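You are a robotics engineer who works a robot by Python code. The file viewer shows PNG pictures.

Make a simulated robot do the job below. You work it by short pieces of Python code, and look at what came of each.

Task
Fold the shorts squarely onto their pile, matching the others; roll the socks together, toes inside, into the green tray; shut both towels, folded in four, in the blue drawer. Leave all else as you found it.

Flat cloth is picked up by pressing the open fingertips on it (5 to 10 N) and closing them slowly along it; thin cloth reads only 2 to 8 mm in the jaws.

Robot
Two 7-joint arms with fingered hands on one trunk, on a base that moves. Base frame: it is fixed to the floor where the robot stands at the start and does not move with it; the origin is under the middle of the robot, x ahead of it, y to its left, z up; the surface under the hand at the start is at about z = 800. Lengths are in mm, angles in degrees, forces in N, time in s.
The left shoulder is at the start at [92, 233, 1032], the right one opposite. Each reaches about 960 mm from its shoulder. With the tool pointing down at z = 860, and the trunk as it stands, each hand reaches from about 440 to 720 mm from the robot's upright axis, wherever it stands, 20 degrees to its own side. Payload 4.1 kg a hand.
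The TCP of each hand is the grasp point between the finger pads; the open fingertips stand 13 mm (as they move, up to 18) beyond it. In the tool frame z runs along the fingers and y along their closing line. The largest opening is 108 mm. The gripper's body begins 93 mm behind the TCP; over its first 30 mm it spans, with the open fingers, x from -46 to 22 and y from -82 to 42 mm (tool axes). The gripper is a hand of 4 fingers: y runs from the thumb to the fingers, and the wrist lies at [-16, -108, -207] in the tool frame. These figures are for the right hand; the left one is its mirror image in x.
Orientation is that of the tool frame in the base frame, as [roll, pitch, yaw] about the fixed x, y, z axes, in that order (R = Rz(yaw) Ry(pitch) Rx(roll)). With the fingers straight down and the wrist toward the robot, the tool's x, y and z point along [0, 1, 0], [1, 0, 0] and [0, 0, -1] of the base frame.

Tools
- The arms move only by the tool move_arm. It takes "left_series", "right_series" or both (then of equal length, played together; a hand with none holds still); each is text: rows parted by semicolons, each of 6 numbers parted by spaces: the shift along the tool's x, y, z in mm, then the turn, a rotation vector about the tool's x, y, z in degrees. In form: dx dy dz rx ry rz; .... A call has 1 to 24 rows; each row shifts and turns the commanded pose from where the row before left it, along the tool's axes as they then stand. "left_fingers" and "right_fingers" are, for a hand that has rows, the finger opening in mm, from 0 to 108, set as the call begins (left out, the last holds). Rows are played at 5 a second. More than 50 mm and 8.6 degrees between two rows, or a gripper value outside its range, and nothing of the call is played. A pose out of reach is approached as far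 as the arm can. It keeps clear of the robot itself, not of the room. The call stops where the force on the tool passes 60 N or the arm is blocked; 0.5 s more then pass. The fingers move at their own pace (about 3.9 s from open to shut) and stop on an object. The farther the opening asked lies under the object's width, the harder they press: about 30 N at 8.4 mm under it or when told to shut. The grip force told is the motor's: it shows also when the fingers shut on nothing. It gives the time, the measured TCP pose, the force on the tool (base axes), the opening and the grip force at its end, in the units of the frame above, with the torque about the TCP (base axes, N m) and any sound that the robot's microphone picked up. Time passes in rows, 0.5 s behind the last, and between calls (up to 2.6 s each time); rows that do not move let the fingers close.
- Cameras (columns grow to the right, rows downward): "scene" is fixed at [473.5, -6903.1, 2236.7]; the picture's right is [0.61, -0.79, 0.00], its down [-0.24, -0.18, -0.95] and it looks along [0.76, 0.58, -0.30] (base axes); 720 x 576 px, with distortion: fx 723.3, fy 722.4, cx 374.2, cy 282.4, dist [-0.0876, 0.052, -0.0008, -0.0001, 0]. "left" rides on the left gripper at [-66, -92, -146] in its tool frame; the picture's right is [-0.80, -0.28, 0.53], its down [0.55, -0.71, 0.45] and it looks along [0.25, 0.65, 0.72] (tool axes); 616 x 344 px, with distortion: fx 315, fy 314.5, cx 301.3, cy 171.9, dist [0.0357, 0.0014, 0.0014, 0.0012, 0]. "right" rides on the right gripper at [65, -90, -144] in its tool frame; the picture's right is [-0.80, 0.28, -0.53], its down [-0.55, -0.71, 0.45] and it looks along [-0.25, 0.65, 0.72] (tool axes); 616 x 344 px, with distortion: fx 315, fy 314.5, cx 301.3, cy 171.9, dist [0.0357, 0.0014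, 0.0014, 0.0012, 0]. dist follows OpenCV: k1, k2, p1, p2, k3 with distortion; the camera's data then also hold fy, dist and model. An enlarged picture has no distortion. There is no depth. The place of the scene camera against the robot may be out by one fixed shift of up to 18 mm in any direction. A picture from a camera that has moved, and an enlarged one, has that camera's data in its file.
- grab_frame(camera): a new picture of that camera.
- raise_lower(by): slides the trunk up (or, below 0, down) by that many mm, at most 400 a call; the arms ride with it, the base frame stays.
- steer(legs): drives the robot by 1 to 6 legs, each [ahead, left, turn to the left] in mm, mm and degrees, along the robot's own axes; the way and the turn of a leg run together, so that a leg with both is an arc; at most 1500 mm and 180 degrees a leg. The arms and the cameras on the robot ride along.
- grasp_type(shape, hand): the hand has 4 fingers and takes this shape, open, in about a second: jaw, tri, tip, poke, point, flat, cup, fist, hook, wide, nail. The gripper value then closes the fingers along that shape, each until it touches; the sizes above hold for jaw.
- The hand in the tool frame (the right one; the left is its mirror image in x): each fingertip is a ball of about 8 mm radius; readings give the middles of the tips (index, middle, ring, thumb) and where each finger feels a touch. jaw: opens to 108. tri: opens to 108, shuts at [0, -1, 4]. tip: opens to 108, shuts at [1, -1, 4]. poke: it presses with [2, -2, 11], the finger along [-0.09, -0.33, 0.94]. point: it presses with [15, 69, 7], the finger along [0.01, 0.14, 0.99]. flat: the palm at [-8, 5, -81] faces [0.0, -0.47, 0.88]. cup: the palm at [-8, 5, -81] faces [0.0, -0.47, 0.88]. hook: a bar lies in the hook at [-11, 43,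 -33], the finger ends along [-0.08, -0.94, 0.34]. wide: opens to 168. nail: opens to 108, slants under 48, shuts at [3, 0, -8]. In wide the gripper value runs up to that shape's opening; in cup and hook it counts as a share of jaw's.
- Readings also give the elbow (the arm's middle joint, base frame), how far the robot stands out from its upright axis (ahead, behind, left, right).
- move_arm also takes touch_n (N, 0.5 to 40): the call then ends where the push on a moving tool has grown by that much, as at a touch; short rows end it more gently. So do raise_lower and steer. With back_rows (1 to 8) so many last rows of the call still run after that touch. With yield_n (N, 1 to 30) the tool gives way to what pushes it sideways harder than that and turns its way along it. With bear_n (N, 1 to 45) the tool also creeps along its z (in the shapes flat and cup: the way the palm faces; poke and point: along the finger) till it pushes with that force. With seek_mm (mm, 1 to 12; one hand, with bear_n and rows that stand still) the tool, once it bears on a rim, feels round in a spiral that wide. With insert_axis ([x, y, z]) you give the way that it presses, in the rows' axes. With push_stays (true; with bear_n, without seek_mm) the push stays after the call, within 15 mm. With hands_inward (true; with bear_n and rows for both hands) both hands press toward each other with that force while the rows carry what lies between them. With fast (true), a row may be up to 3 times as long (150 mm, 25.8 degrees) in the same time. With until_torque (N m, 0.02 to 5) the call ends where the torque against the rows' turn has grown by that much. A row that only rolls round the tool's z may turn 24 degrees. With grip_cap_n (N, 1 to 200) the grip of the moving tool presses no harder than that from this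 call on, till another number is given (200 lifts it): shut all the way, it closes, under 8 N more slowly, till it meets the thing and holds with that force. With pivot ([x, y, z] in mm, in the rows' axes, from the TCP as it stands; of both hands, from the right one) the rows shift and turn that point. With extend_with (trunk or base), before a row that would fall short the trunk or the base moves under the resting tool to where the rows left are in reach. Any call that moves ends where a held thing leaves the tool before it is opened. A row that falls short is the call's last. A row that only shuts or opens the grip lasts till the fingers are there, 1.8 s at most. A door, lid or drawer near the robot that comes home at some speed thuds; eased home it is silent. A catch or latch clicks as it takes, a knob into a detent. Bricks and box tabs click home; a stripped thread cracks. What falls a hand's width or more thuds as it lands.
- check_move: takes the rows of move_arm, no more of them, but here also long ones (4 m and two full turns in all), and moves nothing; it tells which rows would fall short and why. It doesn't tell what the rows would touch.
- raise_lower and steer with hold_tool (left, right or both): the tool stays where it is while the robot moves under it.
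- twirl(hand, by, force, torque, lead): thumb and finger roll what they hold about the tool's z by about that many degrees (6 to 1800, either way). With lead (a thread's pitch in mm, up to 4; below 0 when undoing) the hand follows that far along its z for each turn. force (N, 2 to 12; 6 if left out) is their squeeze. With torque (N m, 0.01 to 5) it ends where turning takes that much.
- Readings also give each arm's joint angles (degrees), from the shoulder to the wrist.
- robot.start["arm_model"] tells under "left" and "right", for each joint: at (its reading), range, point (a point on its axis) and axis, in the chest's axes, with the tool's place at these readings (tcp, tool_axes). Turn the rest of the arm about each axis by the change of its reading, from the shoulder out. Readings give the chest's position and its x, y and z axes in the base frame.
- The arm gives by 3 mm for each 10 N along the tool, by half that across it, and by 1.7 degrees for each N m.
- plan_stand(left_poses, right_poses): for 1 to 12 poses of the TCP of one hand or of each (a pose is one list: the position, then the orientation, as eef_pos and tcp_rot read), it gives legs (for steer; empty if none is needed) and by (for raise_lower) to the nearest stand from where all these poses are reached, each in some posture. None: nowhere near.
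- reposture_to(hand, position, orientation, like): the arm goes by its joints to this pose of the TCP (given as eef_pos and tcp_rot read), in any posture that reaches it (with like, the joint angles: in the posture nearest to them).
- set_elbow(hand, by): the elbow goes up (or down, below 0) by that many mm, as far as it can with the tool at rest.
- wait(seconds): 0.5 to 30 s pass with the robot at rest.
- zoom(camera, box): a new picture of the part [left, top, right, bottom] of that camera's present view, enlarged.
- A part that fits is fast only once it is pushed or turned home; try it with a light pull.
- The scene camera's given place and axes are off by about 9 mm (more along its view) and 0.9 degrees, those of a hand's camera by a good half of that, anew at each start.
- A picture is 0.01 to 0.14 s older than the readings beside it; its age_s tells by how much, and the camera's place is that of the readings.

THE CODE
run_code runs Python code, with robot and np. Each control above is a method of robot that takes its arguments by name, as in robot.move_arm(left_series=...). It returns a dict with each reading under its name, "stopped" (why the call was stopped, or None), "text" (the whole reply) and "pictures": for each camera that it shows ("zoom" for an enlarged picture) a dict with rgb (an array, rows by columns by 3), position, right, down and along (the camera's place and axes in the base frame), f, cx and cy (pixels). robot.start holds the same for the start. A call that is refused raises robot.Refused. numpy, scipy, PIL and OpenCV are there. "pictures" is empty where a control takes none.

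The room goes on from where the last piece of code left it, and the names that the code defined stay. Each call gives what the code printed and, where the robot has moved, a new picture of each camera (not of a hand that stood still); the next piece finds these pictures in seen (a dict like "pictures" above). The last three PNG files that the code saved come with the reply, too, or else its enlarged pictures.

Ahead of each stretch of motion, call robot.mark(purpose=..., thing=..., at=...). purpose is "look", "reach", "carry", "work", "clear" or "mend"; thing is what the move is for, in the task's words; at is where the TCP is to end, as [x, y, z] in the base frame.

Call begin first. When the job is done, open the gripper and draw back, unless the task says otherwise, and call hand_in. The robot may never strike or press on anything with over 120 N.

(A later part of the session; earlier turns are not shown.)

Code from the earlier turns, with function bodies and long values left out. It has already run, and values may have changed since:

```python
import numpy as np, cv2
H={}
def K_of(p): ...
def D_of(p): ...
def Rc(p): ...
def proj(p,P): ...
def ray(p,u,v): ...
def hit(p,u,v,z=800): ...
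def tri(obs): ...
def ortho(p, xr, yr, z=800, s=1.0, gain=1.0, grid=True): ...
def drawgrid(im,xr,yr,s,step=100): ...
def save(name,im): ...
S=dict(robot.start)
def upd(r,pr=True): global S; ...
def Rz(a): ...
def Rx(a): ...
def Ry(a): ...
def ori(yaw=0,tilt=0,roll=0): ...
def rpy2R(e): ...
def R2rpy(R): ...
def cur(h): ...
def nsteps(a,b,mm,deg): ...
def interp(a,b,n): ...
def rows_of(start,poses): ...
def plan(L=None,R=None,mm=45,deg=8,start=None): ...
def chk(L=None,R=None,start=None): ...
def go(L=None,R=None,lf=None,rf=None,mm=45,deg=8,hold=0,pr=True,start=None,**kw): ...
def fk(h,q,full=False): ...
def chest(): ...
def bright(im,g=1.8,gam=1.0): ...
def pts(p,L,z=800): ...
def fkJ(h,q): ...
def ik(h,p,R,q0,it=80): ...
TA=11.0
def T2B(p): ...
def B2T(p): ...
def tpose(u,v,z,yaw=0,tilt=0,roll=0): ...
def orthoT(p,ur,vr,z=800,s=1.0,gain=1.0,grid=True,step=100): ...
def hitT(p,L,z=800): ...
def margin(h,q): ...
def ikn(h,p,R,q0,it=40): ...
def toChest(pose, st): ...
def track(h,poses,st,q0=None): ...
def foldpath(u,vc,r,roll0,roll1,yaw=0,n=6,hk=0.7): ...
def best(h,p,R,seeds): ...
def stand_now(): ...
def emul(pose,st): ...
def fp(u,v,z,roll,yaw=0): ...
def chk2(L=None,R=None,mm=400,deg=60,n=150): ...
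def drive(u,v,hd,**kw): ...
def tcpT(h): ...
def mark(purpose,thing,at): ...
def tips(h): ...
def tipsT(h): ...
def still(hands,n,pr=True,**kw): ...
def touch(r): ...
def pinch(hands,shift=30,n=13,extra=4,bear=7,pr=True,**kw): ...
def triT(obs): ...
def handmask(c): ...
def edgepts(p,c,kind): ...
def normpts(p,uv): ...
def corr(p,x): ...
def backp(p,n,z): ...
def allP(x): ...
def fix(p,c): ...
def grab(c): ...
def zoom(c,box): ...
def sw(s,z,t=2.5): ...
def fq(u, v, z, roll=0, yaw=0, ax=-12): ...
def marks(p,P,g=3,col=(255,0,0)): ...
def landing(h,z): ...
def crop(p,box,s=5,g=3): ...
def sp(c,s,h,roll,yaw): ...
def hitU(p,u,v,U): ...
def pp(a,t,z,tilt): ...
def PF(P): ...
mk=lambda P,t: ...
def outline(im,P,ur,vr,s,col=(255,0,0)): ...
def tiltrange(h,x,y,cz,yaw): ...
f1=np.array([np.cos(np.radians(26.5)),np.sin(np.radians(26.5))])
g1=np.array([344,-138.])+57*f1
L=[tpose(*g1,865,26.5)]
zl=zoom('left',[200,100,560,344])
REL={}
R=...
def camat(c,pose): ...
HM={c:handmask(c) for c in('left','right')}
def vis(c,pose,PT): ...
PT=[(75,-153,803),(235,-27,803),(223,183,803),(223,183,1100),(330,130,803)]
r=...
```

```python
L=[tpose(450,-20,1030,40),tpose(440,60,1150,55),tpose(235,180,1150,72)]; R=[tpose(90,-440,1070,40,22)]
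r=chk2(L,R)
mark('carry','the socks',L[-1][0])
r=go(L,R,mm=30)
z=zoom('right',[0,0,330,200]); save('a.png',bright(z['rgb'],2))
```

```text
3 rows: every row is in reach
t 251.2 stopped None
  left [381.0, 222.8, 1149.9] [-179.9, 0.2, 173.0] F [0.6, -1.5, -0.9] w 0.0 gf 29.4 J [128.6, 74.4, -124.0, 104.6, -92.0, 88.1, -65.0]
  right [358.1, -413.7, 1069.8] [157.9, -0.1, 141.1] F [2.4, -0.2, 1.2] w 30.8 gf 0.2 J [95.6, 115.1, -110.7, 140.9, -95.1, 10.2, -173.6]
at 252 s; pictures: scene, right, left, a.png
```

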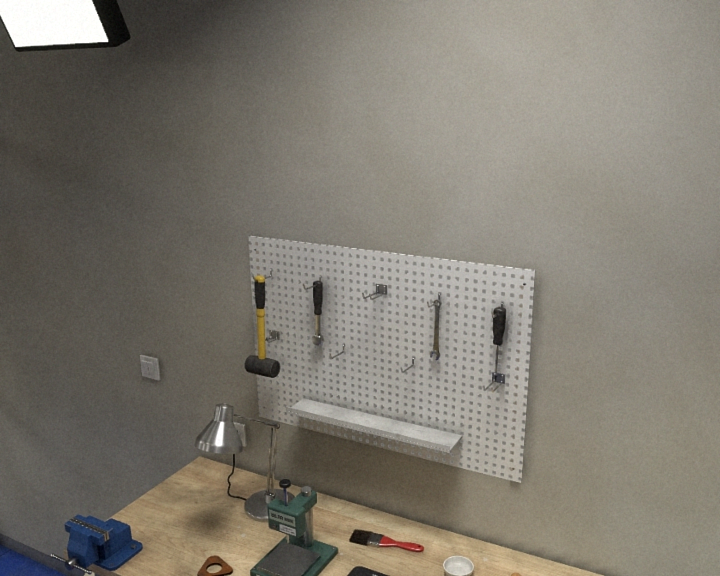

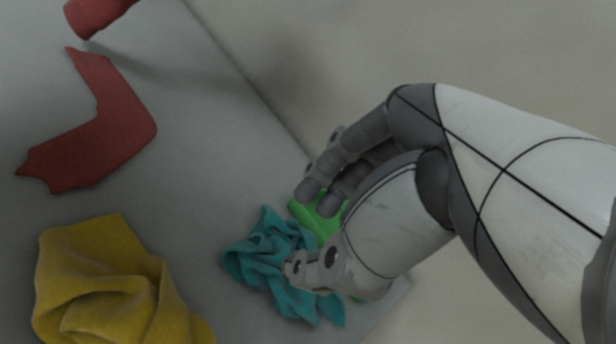

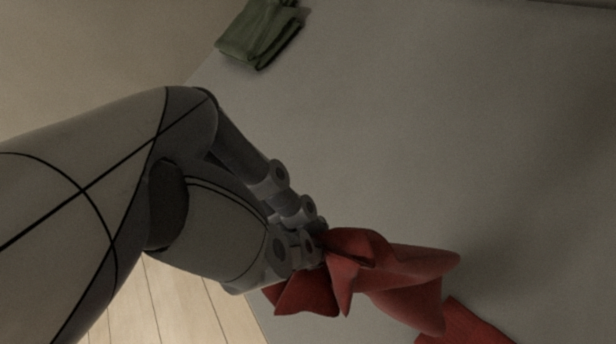

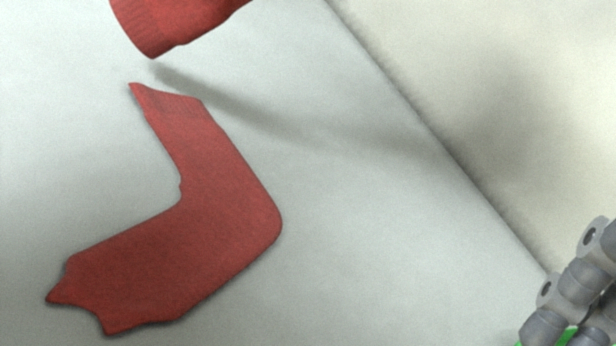

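```python
L=[tpose(235,150,1118,75),tpose(226,62,1030,74),tpose(205,-22,940,58),tpose(168,-78,866,44),tpose(143,-99,826,38.5)]
r=chk2(L)
mark('carry','the socks',L[-1][0])
r=go(L,mm=16,deg=4)
H['r20']=grab('right')
save('a.png',np.hstack([orthoT(H['r20'],(30,340),(-200,250),z=804,s=1.3,gain=2,step=50),orthoT(grab('left'),(30,340),(-200,250),z=804,s=1.3,gain=2.4,step=50)]))
```

```text
5 rows: every row is in reach
t 259.9 stopped None
  left [394.2, 60.9, 984.3] [-179.8, -0.4, 167.4] F [1.9, -0.3, -1.0] w 0.0 gf 30.5 J [113.2, 47.0, -120.3, 109.5, -95.0, 79.4, -35.0]
  right [358.2, -414.3, 1069.6] [157.9, -0.2, 141.2] F [0.5, 1.4, 1.6] w 30.8 gf 0.1 J [95.6, 115.1, -110.7, 141.0, -95.6, 10.2, -173.2]
t 263.4 stopped None
  left [345.2, -70.2, 825.7] [-179.8, -0.4, 139.5] F [1.0, 1.4, -0.2] w 0.0 gf 30.2 J [100.1, 21.2, -120.3, 112.8, -117.4, 76.1, -21.2]
  right [358.2, -414.9, 1069.8] [157.8, -0.2, 141.2] F [1.8, 1.6, 0.9] w 30.8 gf 0.0 J [95.7, 115.0, -110.6, 141.0, -95.8, 10.4, -172.9]
at 263 s; pictures: scene, left, a.png
```

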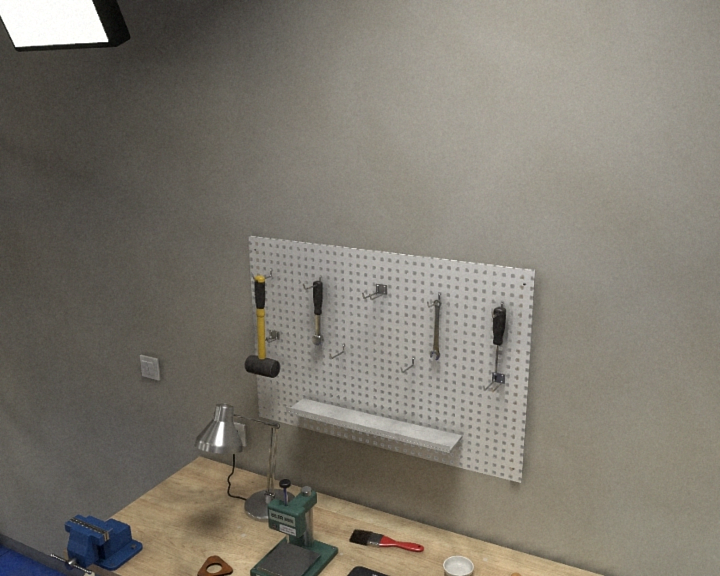

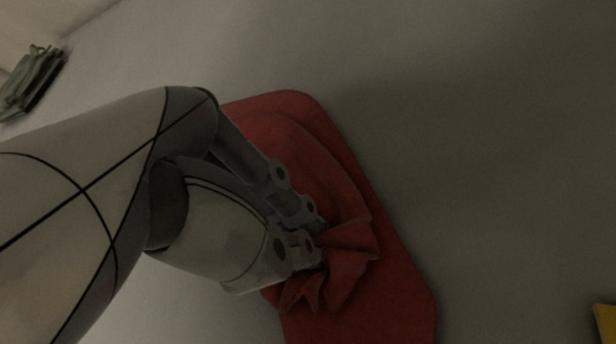

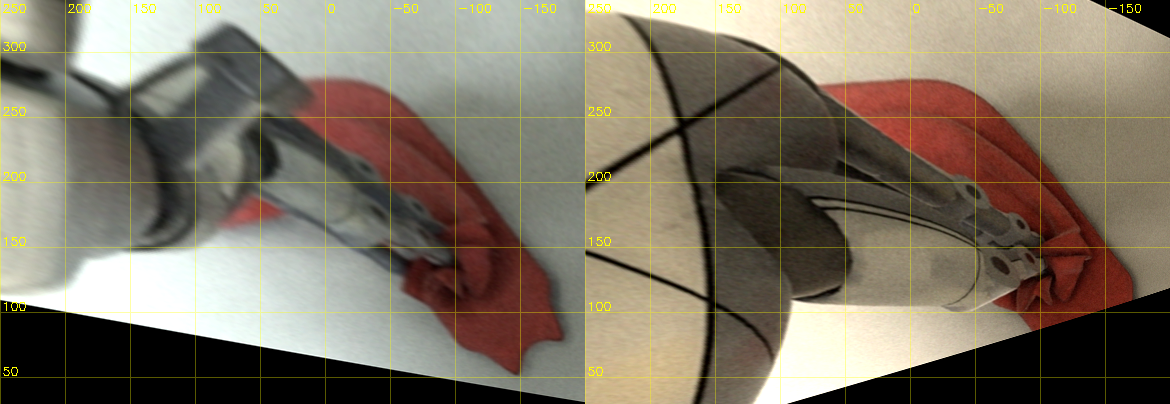

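```python
mark('work','the socks',T2B([123,-115,816]))
r=go([tpose(143,-99,819,38.5)],mm=7,pr=False)
r=upd(robot.move_arm(left_series='; '.join(['0 -2 0 0 0 0']*12+['0 0 0 0 0 0']*4),left_fingers=70,bear_n=4))
print(tipsT('left'))
z=zoom('right',[0,90,170,220]); save('a.png',bright(z['rgb'],2.2))
```

```text
t 267.5 stopped None
  left [330.3, -87.8, 815.0] [179.6, 0.2, 139.5] F [1.4, 0.6, 3.7] w 38.9 gf 0.6 J [98.5, 17.5, -119.6, 112.9, -118.0, 78.9, -17.2]
  right [358.2, -414.7, 1070.0] [157.8, -0.2, 141.2] F [1.9, 1.6, 1.1] w 30.8 gf 0.0 J [95.7, 114.9, -110.6, 141.0, -95.9, 10.4, -172.7]
[[ 149.1 -106.   810.7]
 [ 138.5  -89.7  810.9]
 [ 122.7  -80.3  814.8]
 [ 100.2 -130.3  812.4]]
at 268 s; pictures: scene, left, a.png
```

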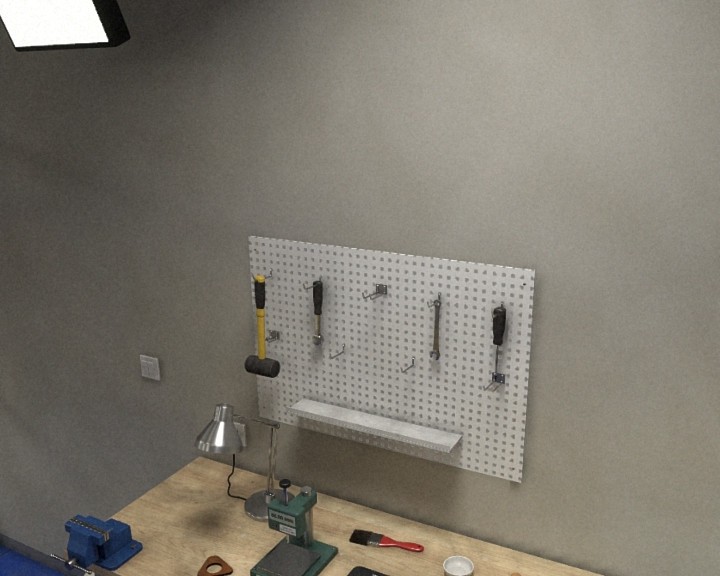

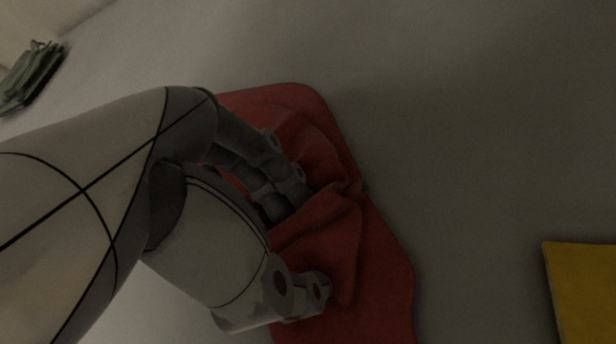

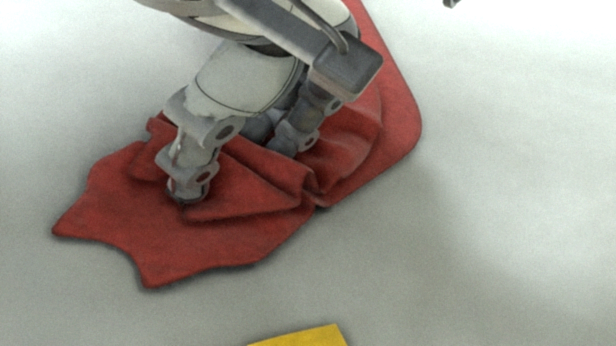

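```python
q=hitT(z,[(55,230),(147,287),(110,250),(92,168),(262,262),(318,206),(420,130)],803); print(q)
```

```text
[[  46.9 -151.6  803. ]
 [  72.5 -188.4  803. ]
 [  63.8 -164.9  803. ]
 [  67.9 -111.3  803. ]
 [ 123.2 -177.5  803. ]
 [ 163.5 -138.3  803. ]
 [ 254.1  -67.   803. ]]
at 268 s; pictures: none, as the robot has not moved
```

```python
mark('reach','the socks',T2B([117,-126,816]))
r=go([tpose(123,-115,830,38),tpose(117,-126,828,36),tpose(117,-126,818,36)],lf=76,mm=[5,3,5],pr=False)
r=still(['left'],6,pr=False,bear_n=8); print(tipsT('left'),S['left_contact_force'],S['left_grip_width'])
r=pinch(['left'],shift=0,n=13,extra=3,bear=8)
mark('carry','the socks',T2B([125,-120,900]))
r=go([tpose(125,-120,890,36)],mm=14)
z=zoom('right',[0,40,200,220]); save('a.png',bright(z['rgb'],2.2))
```

```text
[[ 159.9 -106.3  811.5]
 [ 148.3  -91.3  811.4]
 [ 137.3  -77.3  815.1]
 [  77.5 -148.8  811.8]] [-1.0, 0.3, 8.4] 77.6
t 279.0 stopped None
  left [324.4, -101.6, 815.0] [-179.9, 0.1, 137.3] F [-1.6, -0.3, 8.0] w 4.8 gf 30.3 J [98.6, 16.2, -118.8, 113.2, -118.3, 79.1, -17.8]
  right [358.0, -414.8, 1070.3] [157.8, -0.2, 141.2] F [1.8, 1.6, 1.0] w 30.8 gf 0.2 J [95.7, 114.9, -110.6, 140.9, -95.9, 10.4, -172.6]
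t 281.0 stopped None
  left [331.6, -94.4, 886.7] [-179.7, 0.0, 136.8] F [0.6, 0.5, -0.4] w 4.5 gf 30.5 J [106.3, 22.9, -115.0, 119.0, -112.5, 79.0, -22.4]
  right [358.3, -414.6, 1070.1] [157.8, -0.2, 141.2] F [0.7, 0.3, 0.9] w 30.8 gf 0.1 J [95.7, 115.0, -110.6, 141.0, -95.9, 10.4, -172.7]
at 281 s; pictures: scene, left, a.png
```

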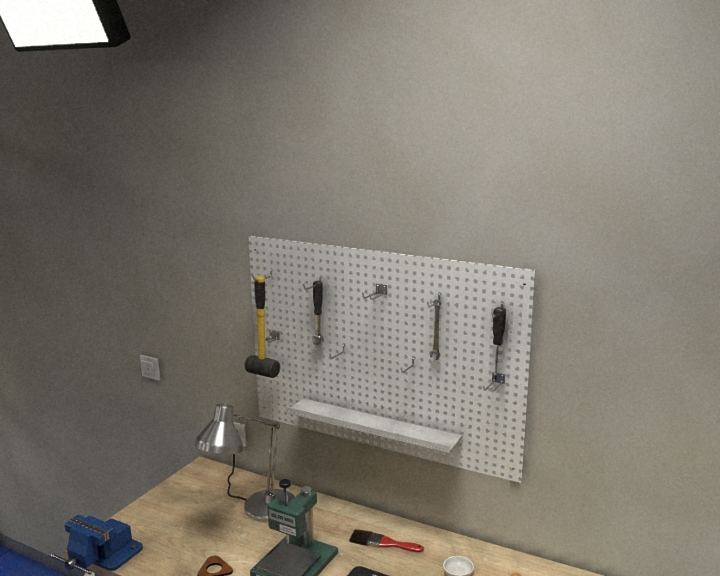

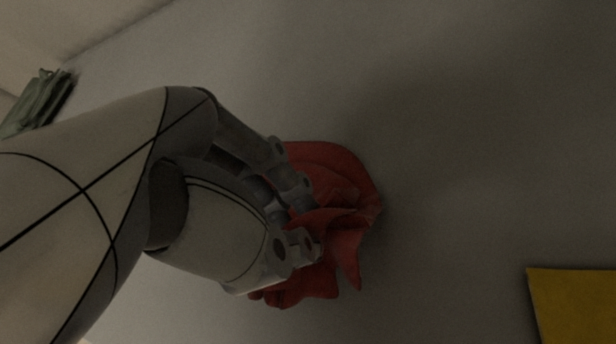

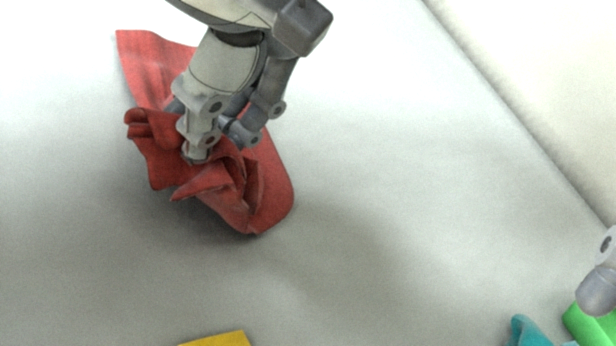

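```python
Lu=[tpose(190,-20,1020,45),tpose(190,60,1140,45),tpose(125,-30,1150,38)]
Ld=[tpose(135,-25,1110,36),tpose(208,5,1030,38),tpose(285,45,940,55,10),tpose(318,105,872,70,28),tpose(330,140,838,75,45)]
Lr=[tpose(318,95,850,75,45),tpose(315,85,900,75,20)]
r=chk2(Lu+Ld+Lr,n=250)
mark('carry','the socks',Lu[-1][0])
r=go(Lu,mm=24)
z=zoom('right',[0,0,230,150]); save('a.png',bright(z['rgb'],2.2))
```

```text
10 rows: every row is in reach
t 285.7 stopped None
  left [314.2, -5.7, 1149.7] [179.7, -0.1, 139.0] F [1.7, -0.9, -1.4] w 4.2 gf 29.5 J [135.7, 58.7, -111.7, 128.5, -87.3, 80.9, -55.5]
  right [358.1, -414.1, 1070.2] [157.8, -0.2, 141.2] F [0.4, 0.5, 0.6] w 30.8 gf 0.1 J [95.6, 114.9, -110.6, 140.9, -95.6, 10.3, -173.0]
at 286 s; pictures: scene, left, a.png
```

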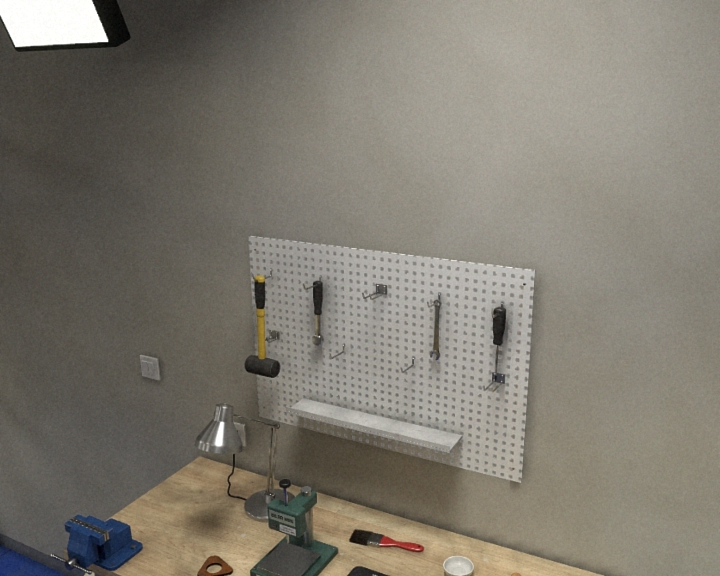

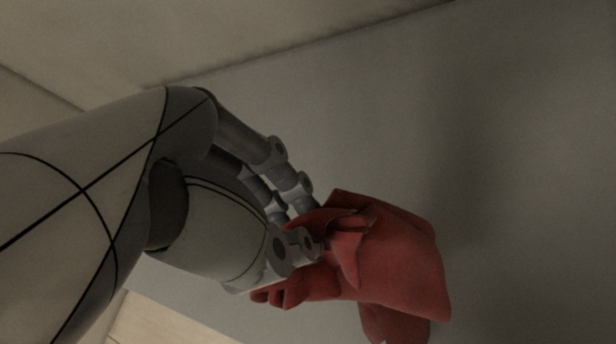

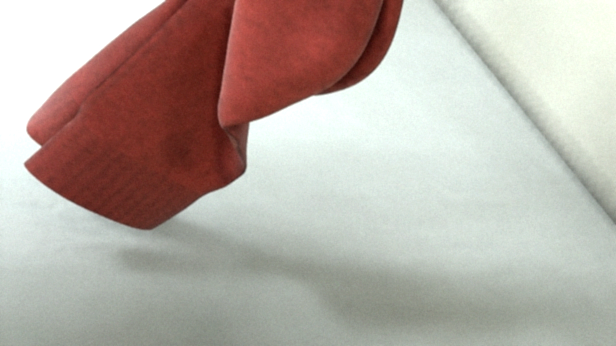

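```python
mark('work','the socks',Ld[-1][0])
r=go(Ld,mm=16,deg=4)
z=zoom('right',[0,0,260,190]); save('a.png',bright(z['rgb'],2.2))
print(tipsT('left'))
```

```text
t 290.9 stopped None
  left [432.3, 78.5, 973.2] [173.9, -0.4, 149.6] F [1.1, -1.7, -1.1] w 3.9 gf 30.0 J [112.6, 46.4, -121.8, 110.1, -109.3, 75.7, -44.0]
  right [358.6, -414.2, 1069.8] [157.9, -0.2, 141.2] F [0.9, 1.0, 2.5] w 30.8 gf 0.1 J [95.6, 115.1, -110.6, 141.0, -95.4, 10.4, -173.3]
t 294.8 stopped None
  left [483.6, 199.5, 837.9] [135.2, -0.2, 176.0] F [-0.6, -0.3, -2.3] w 3.6 gf 30.2 J [87.0, 20.1, -132.4, 66.8, -117.1, 101.4, -30.6]
  right [358.5, -414.3, 1070.0] [157.9, -0.2, 141.2] F [1.1, 0.3, 1.2] w 30.8 gf 0.0 J [95.7, 115.1, -110.6, 141.1, -95.8, 10.4, -172.9]
[[339.7 152.8 846.2]
 [322.7 152.3 842.8]
 [304.6 151.  843.1]
 [332.8 137.5 833.7]]
at 295 s; pictures: scene, left, a.png
```

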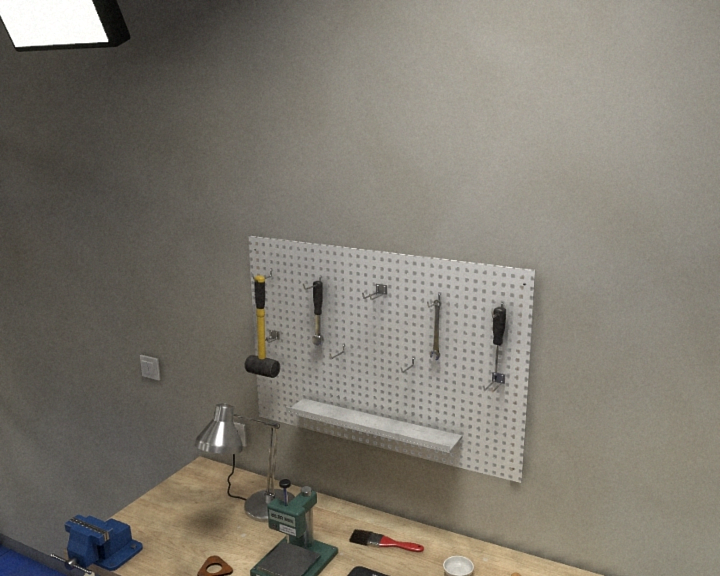

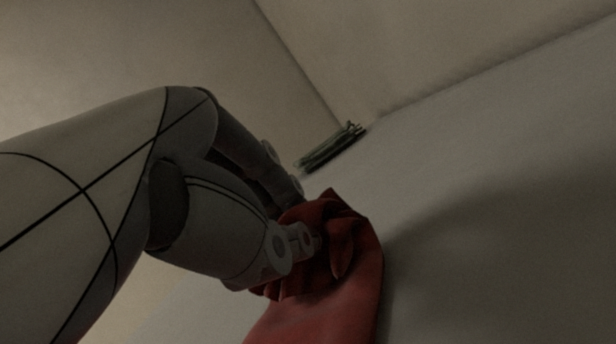

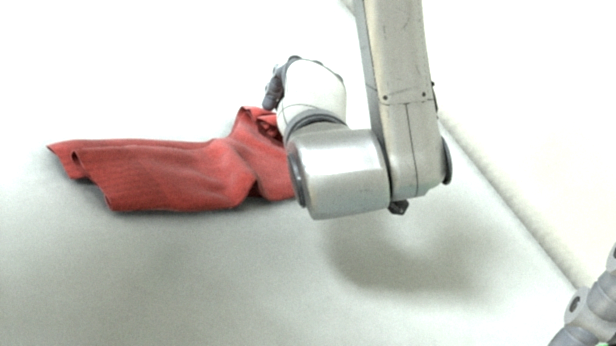

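```python
def fwd(yaw): return np.array([np.cos(np.radians(yaw)),np.sin(np.radians(yaw))])
c=np.array([330,140.]); y=75
L1=[tpose(*(c-12*fwd(y)),838,y,55)]
L2=[tpose(*(c-22*fwd(y)),839,y,55),tpose(*(c-70*fwd(y)),850,y,52),tpose(*(c-60*fwd(y)),930,y,10),tpose(*(c+10*fwd(y)),960,y,-25)]
r=chk2(L1+L2,n=250)
if 'every row is in reach' in r['text']:
    mark('work','the socks',L1[0][0])
    r=go(L1,mm=5,deg=3,pr=False)
    mark('clear','the socks',L2[-1][0])
    r=go(L2,lf=32,mm=[2.2,8,25,25])
    H['l21']=grab('left'); H['r21']=grab('right')
    z=zoom('right',[0,20,220,160]); z2=zoom('left',[280,100,616,344]); save('a.png',np.vstack([bright(z['rgb'],2.2),bright(z2['rgb'],2.6)]))
```

```text
5 rows: every row is in reach
t 301.6 stopped None
  left [483.5, 211.5, 960.1] [-154.9, 0.2, 176.1] F [2.0, -0.7, -1.6] w 32.2 gf 0.1 J [91.3, 65.5, -105.2, 77.7, -82.5, 70.4, -77.0]
  right [358.4, -413.6, 1069.9] [157.9, -0.2, 141.2] F [1.0, -0.6, 1.5] w 30.8 gf 0.2 J [95.6, 115.0, -110.7, 141.0, -95.7, 10.2, -173.1]
at 302 s; pictures: scene, left, a.png
```

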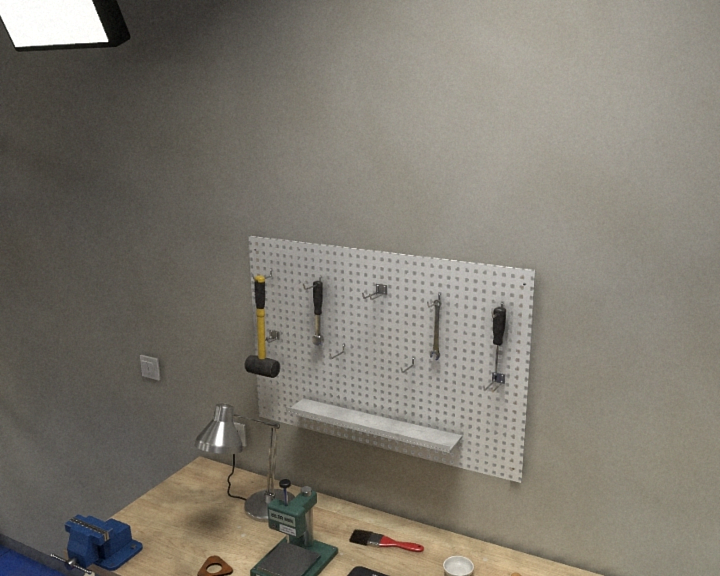

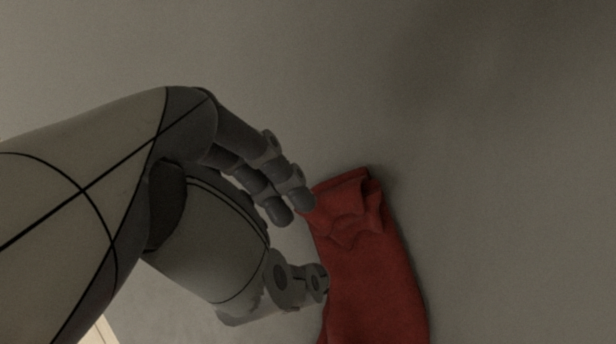

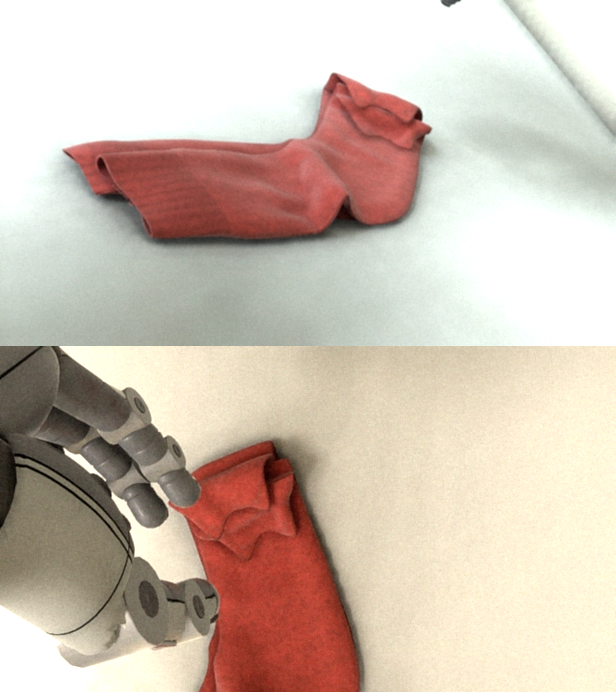

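```python
ur=(50,440); vr=(-120,220)
save('a.png',np.hstack([orthoT(H['l21'],ur,vr,z=806,s=1.7,gain=2.6,step=50),orthoT(z,ur,vr,z=806,s=1.7,gain=2.2,step=50)]))
triT([(z2,271,95),(z,419,107)]); triT([(z2,245,214),(z,384,142)]); triT([(z2,297,187),(z,414,148)])
```

```text
[380.3 180.3 827.2] [array([-6.8,  1.2]), array([4.4, 3.2])]
[317.1 131.4 816.3] [array([12.2, -1.2]), array([-8.1, -6.9])]
[349.7 124.  816.8] [array([ 0.9, -0.1]), array([-0.5, -0.4])]
at 302 s; pictures: a.png
```

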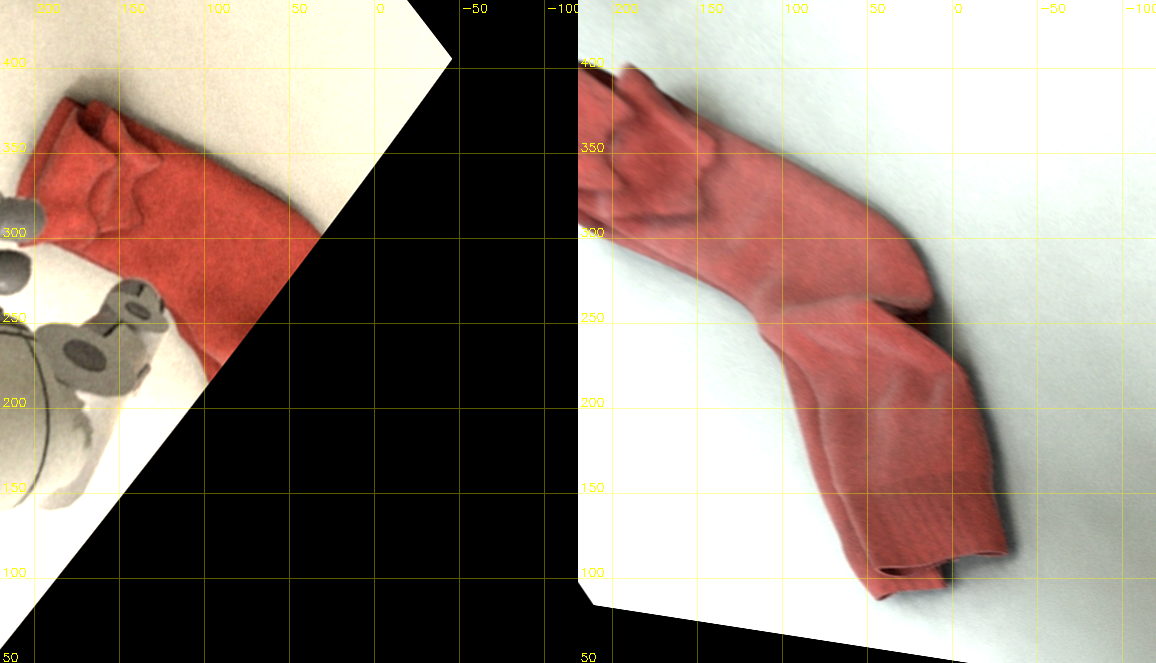

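```python
def by_thumb(T,w,yaw,tilt,h='left'):
    R=ori(yaw+TA,tilt); loc=np.array([(2 if h=='left' else -2),-(w/2+8),3.3])
    return (T2B(T)-R@loc,R)
def close_path(h,T0,T1,w0,w1,yaw,t0,t1,extra=3,**kw):
    n=int(np.ceil((w0-w1)/5.54)); T0=np.array(T0,float); T1=np.array(T1,float)
    P=[by_thumb(T0+(T1-T0)*i/n,w0+(w1-w0)*i/n,yaw,t0+(t1-t0)*i/n,h) for i in range(1,n+1)]
    rows=rows_of(by_thumb(T0,w0,yaw,t0,h),P)+['0 0 0 0 0 0']*extra
    return upd(robot.move_arm(**{h+'_series':'; '.join(rows),h+'_fingers':0},**kw))
y=66; T=np.array([339,197.])-54*fwd(y)+4*fwd(y-90)
mark('work','the socks',by_thumb([*T,820],56,y,-9)[0])
r=go([by_thumb([*T,865],56,y,-9),by_thumb([*T,819.5],56,y,-9)],lf=56,mm=[20,9])
print(tipsT('left'))
z=zoom('right',[60,30,220,130]); z2=zoom('left',[230,130,480,344]); save('a.png',np.vstack([bright(z['rgb'],2.2),bright(z2['rgb'],2.8)]))
```

```text
t 304.5 stopped None
  left [482.4, 239.9, 818.2] [-171.2, -0.1, 167.4] F [0.8, 0.3, 2.3] w 55.2 gf 0.0 J [84.2, 54.7, -113.3, 75.6, -103.9, 60.4, -66.2]
  right [357.8, -413.6, 1070.1] [157.8, -0.1, 141.1] F [2.7, 0.2, 0.6] w 30.8 gf 0.1 J [95.6, 115.1, -110.7, 141.0, -95.8, 10.2, -173.0]
[[358.9 206.9 808.8]
 [342.2 213.8 808.1]
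 [326.2 222.6 812.9]
 [319.4 146.7 821.4]]
at 304 s; pictures: scene, left, a.png
```

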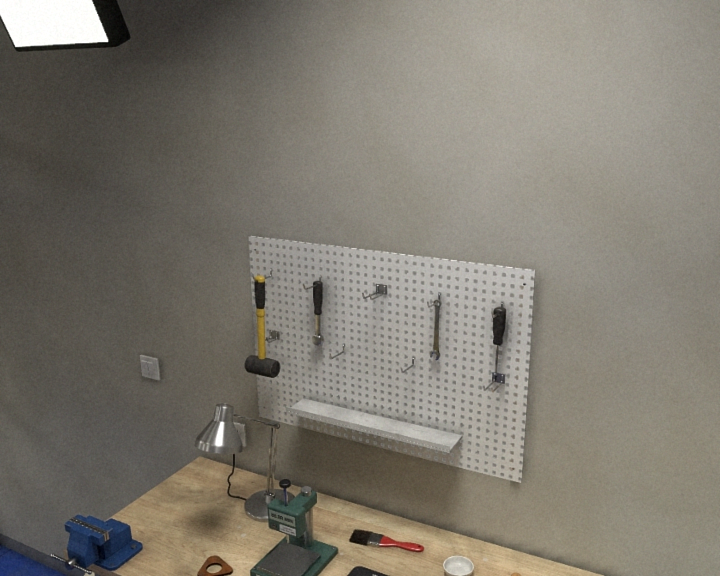

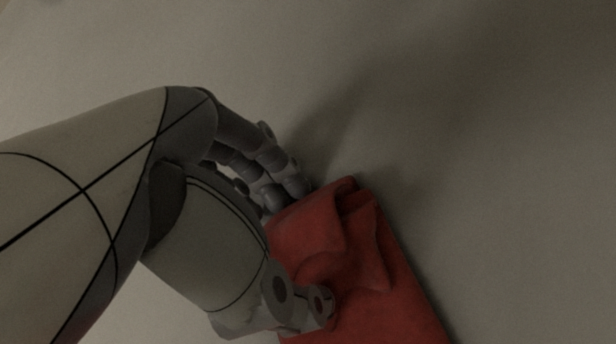

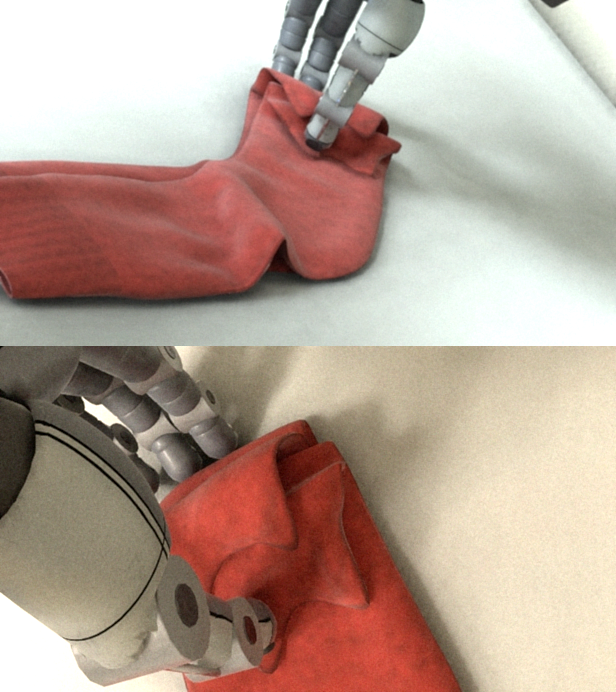

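```python
r=go([by_thumb([*T,815.8],56,y,-5)],mm=3,deg=2,pr=False); print(tipsT('left'),S['left_contact_force'])
r=close_path('left',[*T,815.8],[*T,817],56,8,y,-5,-16,grip_cap_n=14)
print(tipsT('left'))
z=zoom('right',[60,30,220,130]); z2=zoom('left',[230,130,480,344]); save('a.png',np.vstack([bright(z['rgb'],2.2),bright(z2['rgb'],2.8)]))
```

```text
[[360.7 206.3 808.1]
 [344.6 214.1 809. ]
 [327.8 222.  812.9]
 [319.8 145.8 816.6]] [0.5, -1.3, 1.3]
t 308.3 stopped None
  left [477.6, 216.6, 816.4] [-163.9, 0.0, 166.7] F [1.8, 2.7, -0.4] w 0.0 gf 12.0 J [82.3, 56.2, -110.3, 75.4, -97.6, 58.6, -72.2]
  right [358.1, -413.4, 1070.0] [157.9, -0.1, 141.1] F [1.2, 0.4, 0.7] w 30.8 gf 0.1 J [95.6, 115.1, -110.7, 141.0, -95.7, 10.3, -173.0]
[[337.2 156.4 810.3]
 [319.9 163.7 810.1]
 [302.8 169.6 815.2]
 [321.5 141.7 817.6]]
at 309 s; pictures: scene, left, a.png
```

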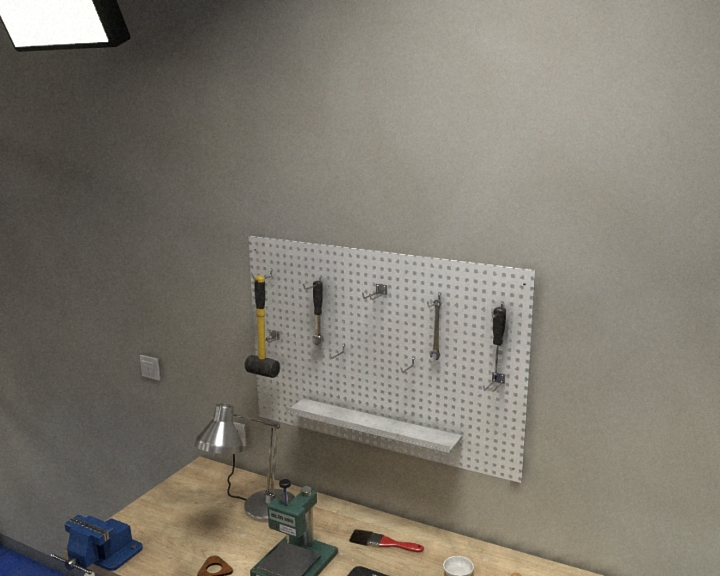

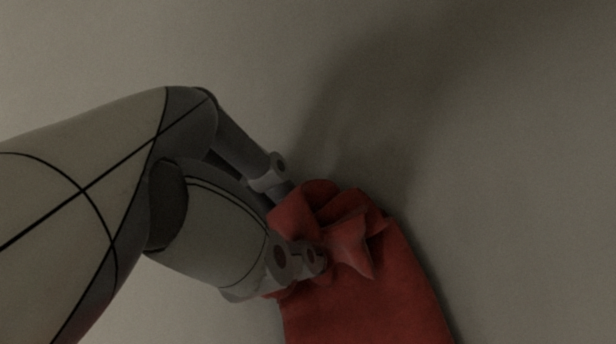

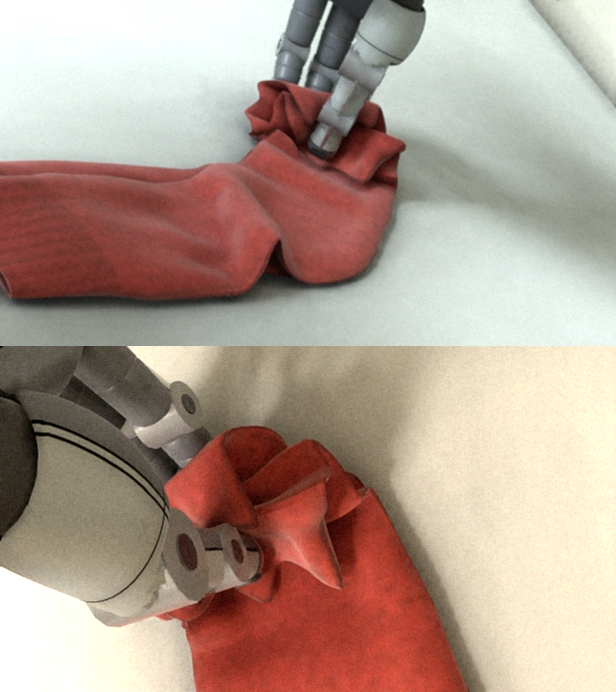

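```python
def Tp(T,y,d,z): q=T-d*fwd(y); return [q[0],q[1],z]
L1=[by_thumb(Tp(T,y,4,822),0,y,10),by_thumb(Tp(T,y,14,826),0,y,35),by_thumb(Tp(T,y,22,823),0,y,58)]
L2=[by_thumb(Tp(T,y,30,822),22,y,58),by_thumb(Tp(T,y,85,826),44,y,55),by_thumb(Tp(T,y,90,870),44,y-5,10),by_thumb(Tp(T,y,85,900),44,y-8,-15)]
r=chk2(L1+L2,n=250)
if 'every row is in reach' in r['text']:
    mark('work','the socks',L1[-1][0])
    r=go(L1,mm=6,deg=6,pr=False)
    z2=zoom('left',[230,130,480,344])
    r=go(L2,lf=44,mm=[3,10,25,25],deg=8)
    z=zoom('right',[30,30,220,150]); z3=zoom('left',[250,100,560,344]); save('a.png',np.vstack([bright(z2['rgb'],3),bright(z['rgb'],2.2),bright(z3['rgb'],2.8)]))
```

```text
7 rows: every row is in reach
t 316.8 stopped None
  left [465.8, 148.9, 895.7] [-165.0, -0.2, 158.7] F [0.5, 0.5, -3.0] w 45.4 gf 0.1 J [92.4, 57.9, -110.7, 89.2, -98.5, 64.5, -69.2]
  right [358.2, -413.8, 1069.9] [157.9, -0.2, 141.2] F [0.7, 1.3, 1.4] w 30.8 gf 0.0 J [95.6, 115.0, -110.7, 141.0, -95.9, 10.2, -172.9]
at 317 s; pictures: scene, left, a.png
```

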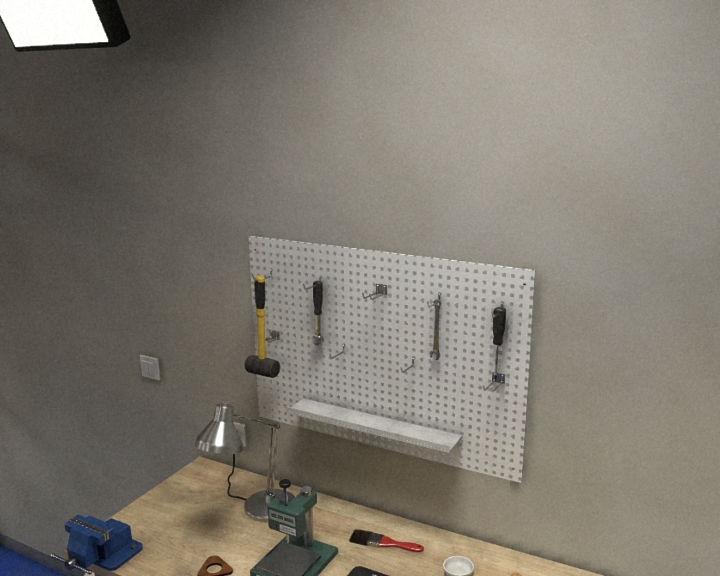

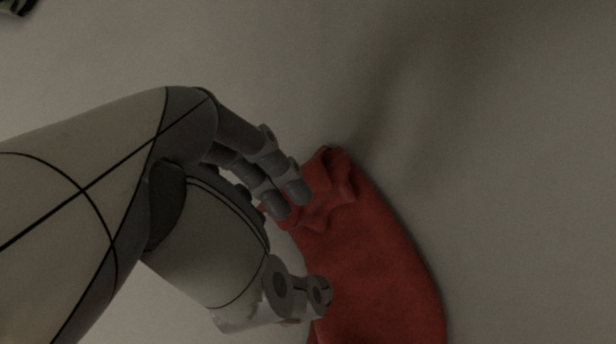

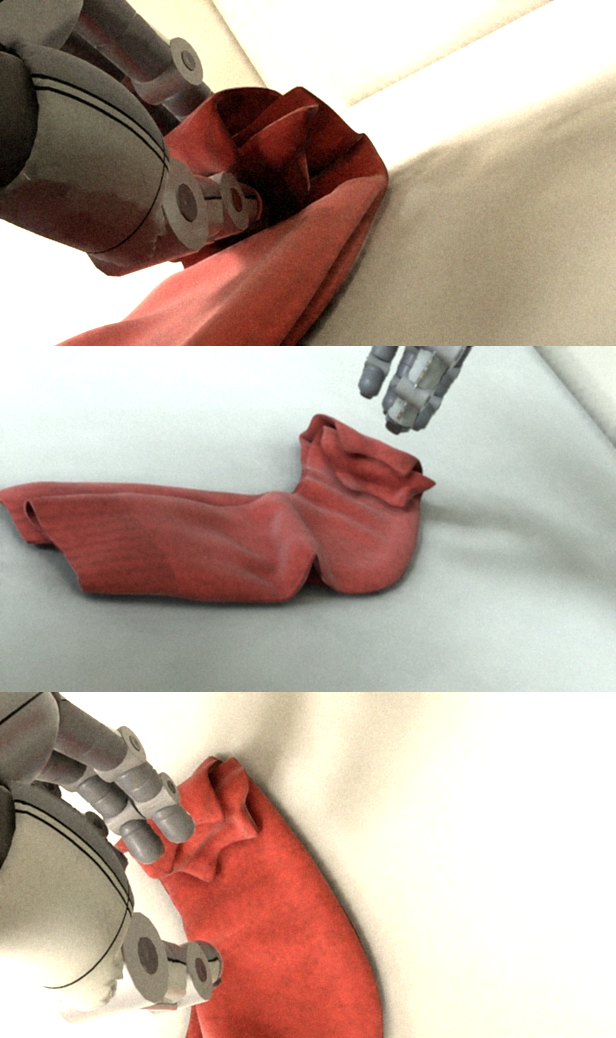

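```python
ur=(50,440); vr=(-120,240)
save('a.png',np.hstack([orthoT(z3,ur,vr,z=810,s=1.6,gain=2.6,step=50),orthoT(z,ur,vr,z=810,s=1.6,gain=2.2,step=50)]))
print(B2T(z['position']))
```

```text
[ -71.17010016 -486.26916942 1170.38765114]
at 317 s; pictures: a.png
```

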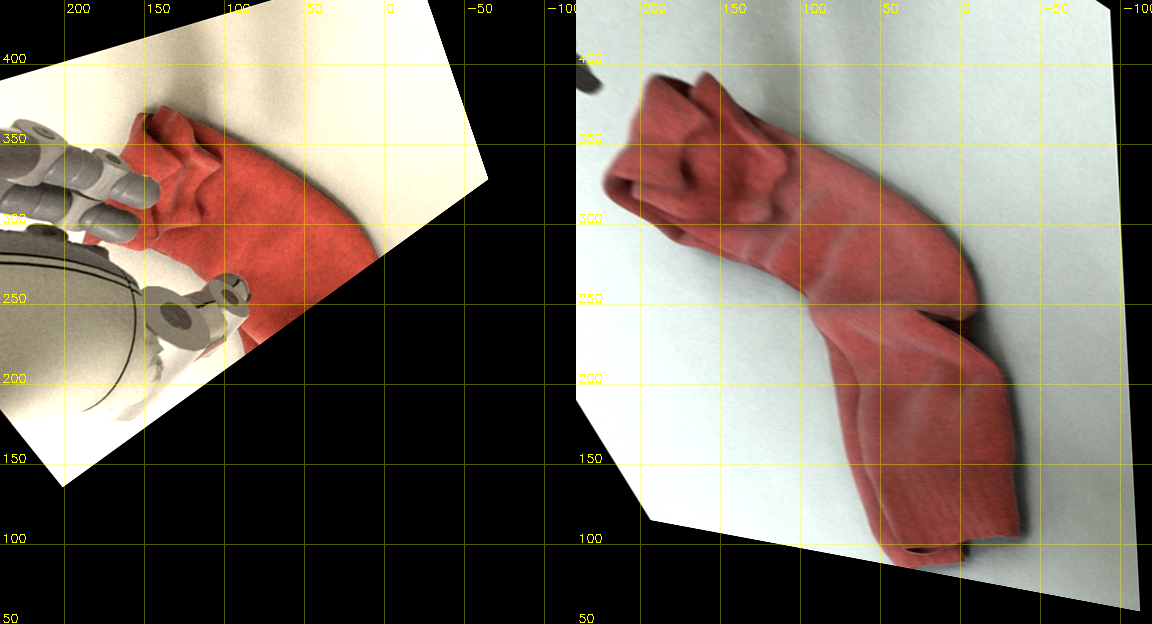

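```python
y=66; F0=np.array([330,170.])+3*fwd(y-90); T=F0-29*fwd(y)
mark('work','the socks',by_thumb([*T,820],32,y,-12)[0])
r=go([by_thumb([*T,862],32,y,-12),by_thumb([*T,819],32,y,-12)],lf=32,mm=[20,9],pr=False)
print(tipsT('left'),S['left_contact_force'])
z1=zoom('left',[230,130,480,344])
r=close_path('left',[*T,819],[*T,818.5],32,4,y,-12,-22,grip_cap_n=14)
print(tipsT('left'))
r=go([by_thumb(Tp(F0,y,42,842),0,y,-5),by_thumb(Tp(F0,y,72,858),0,y-2,22)],mm=8,deg=6)
z=zoom('right',[60,30,220,130]); z2=zoom('left',[230,130,480,344]); save('a.png',np.vstack([bright(z1['rgb'],2.8),bright(z['rgb'],2.2),bright(z2['rgb'],2.8)]))
```

```text
[[349.7 180.5 808.7]
 [332.8 187.9 808. ]
 [316.4 196.7 811.8]
 [321.3 141.2 819.8]] [2.1, 0.3, 1.4]
t 321.6 stopped None
  left [478.9, 211.6, 817.7] [-158.1, 0.0, 167.1] F [1.8, 0.6, 2.2] w 0.0 gf 13.8 J [79.9, 57.4, -107.3, 72.6, -91.3, 57.8, -79.4]
  right [358.1, -413.5, 1070.0] [157.9, -0.1, 141.1] F [0.9, 1.4, 1.7] w 30.8 gf 0.1 J [95.6, 115.0, -110.7, 141.0, -95.9, 10.2, -172.9]
[[336.9 151.7 810.5]
 [320.8 158.8 809.8]
 [302.4 163.4 816.4]
 [324.1 141.2 816.8]]
t 324.0 stopped None
  left [467.2, 163.3, 864.1] [158.1, 0.5, 165.0] F [0.4, -1.6, -0.5] w 0.0 gf 14.3 J [94.1, 36.9, -122.2, 91.2, -120.8, 88.6, -32.5]
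  right [358.4, -414.6, 1069.8] [157.8, -0.2, 141.2] F [2.3, 1.3, 0.8] w 30.8 gf 0.1 J [95.6, 115.1, -110.7, 141.0, -95.9, 10.3, -172.7]
at 324 s; pictures: scene, left, a.png
```

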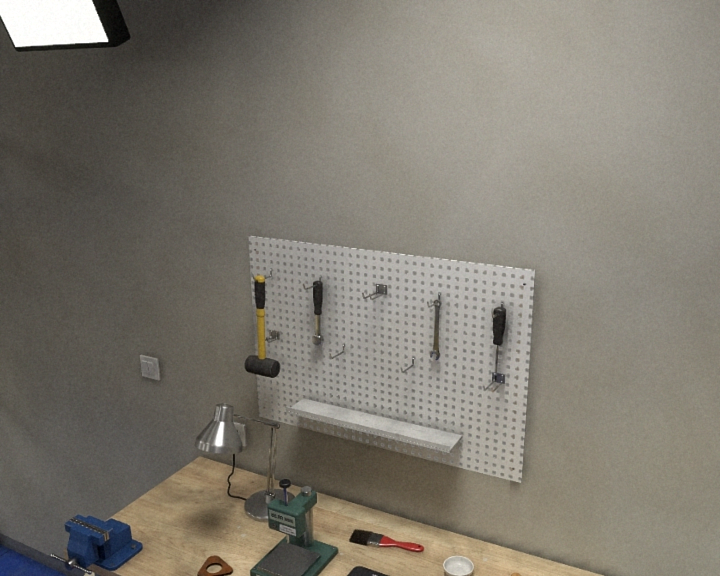

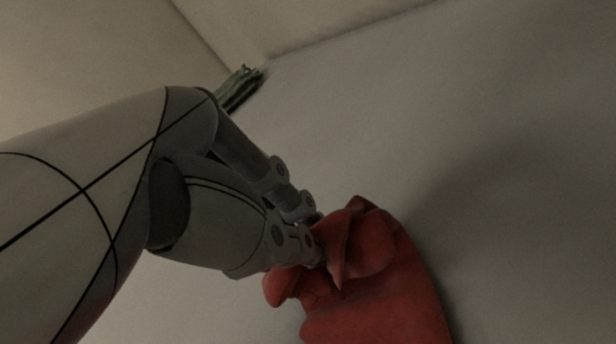

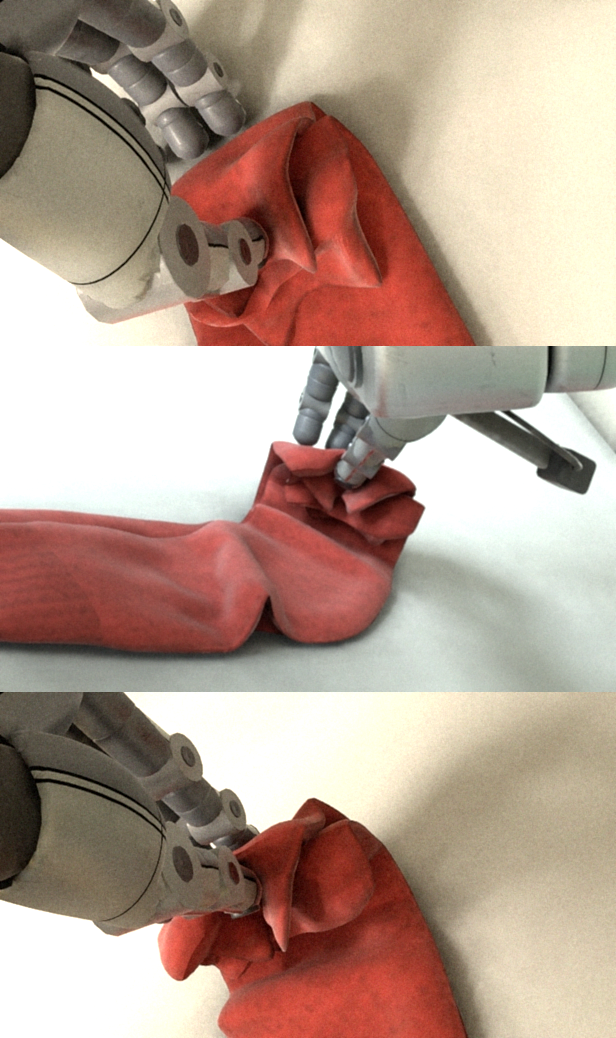

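```python
z=zoom('right',[105,45,185,105]); z2=zoom('left',[255,180,425,330])
save('a.png',np.vstack([marks(z,tips('left'),2.4,(0,255,255)),marks(z2,tips('left'),3.2,(0,255,255))]))
print(tipsT('left')); print(r['text'][:900])
```

```text
[[318.  109.8 861.5]
 [302.8 118.3 861.3]
 [282.5 119.9 863.1]
 [305.2 101.1 857.2]]
time: 324.0
left_eef_pos: [467.2, 163.3, 864.1]
left_tcp_rot: [158.1, 0.5, 165.0]
left_contact_force: [0.4, -1.6, -0.5]
left_ft_torque: [0.03, 0.04, 0.05]
left_grip_width: 0.0
left_finger_force: 14.3
left_shape: jaw
left_fingertips: [[-8.3, 6.0, 5.3], [9.1, 6.9, 5.7], [28.0, 0.7, 1.1], [-0.6, -8.0, 4.2]]
left_joint angles: [94.1, 36.9, -122.2, 91.2, -120.8, 88.6, -32.5]
left_elbow: [292.0, 165.0, 1284.0]
right_eef_pos: [358.4, -414.6, 1069.8]
right_tcp_rot: [157.8, -0.2, 141.2]
right_contact_force: [2.3, 1.3, 0.8]
right_ft_torque: [0.03, 0.17, 0.1]
right_grip_width: 30.8
right_finger_force: 0.1
right_shape: jaw
right_fingertips: [[8.7, 24.9, 5.5], [-9.9, 24.6, 4.0], [-27.8, 23.4, 1.6], [-2.1, -24.4, 3.6]]
right_joint angles: [95.6, 115.1, -110.7, 141.0, -95.9, 10.3, -172.7]
right_elbow: [94.9, -826.0, 1345.0]
left joints allow a turn about the tool's z of: [110.0, -240.0]
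trunk travel le
at 324 s; pictures: a.png
```

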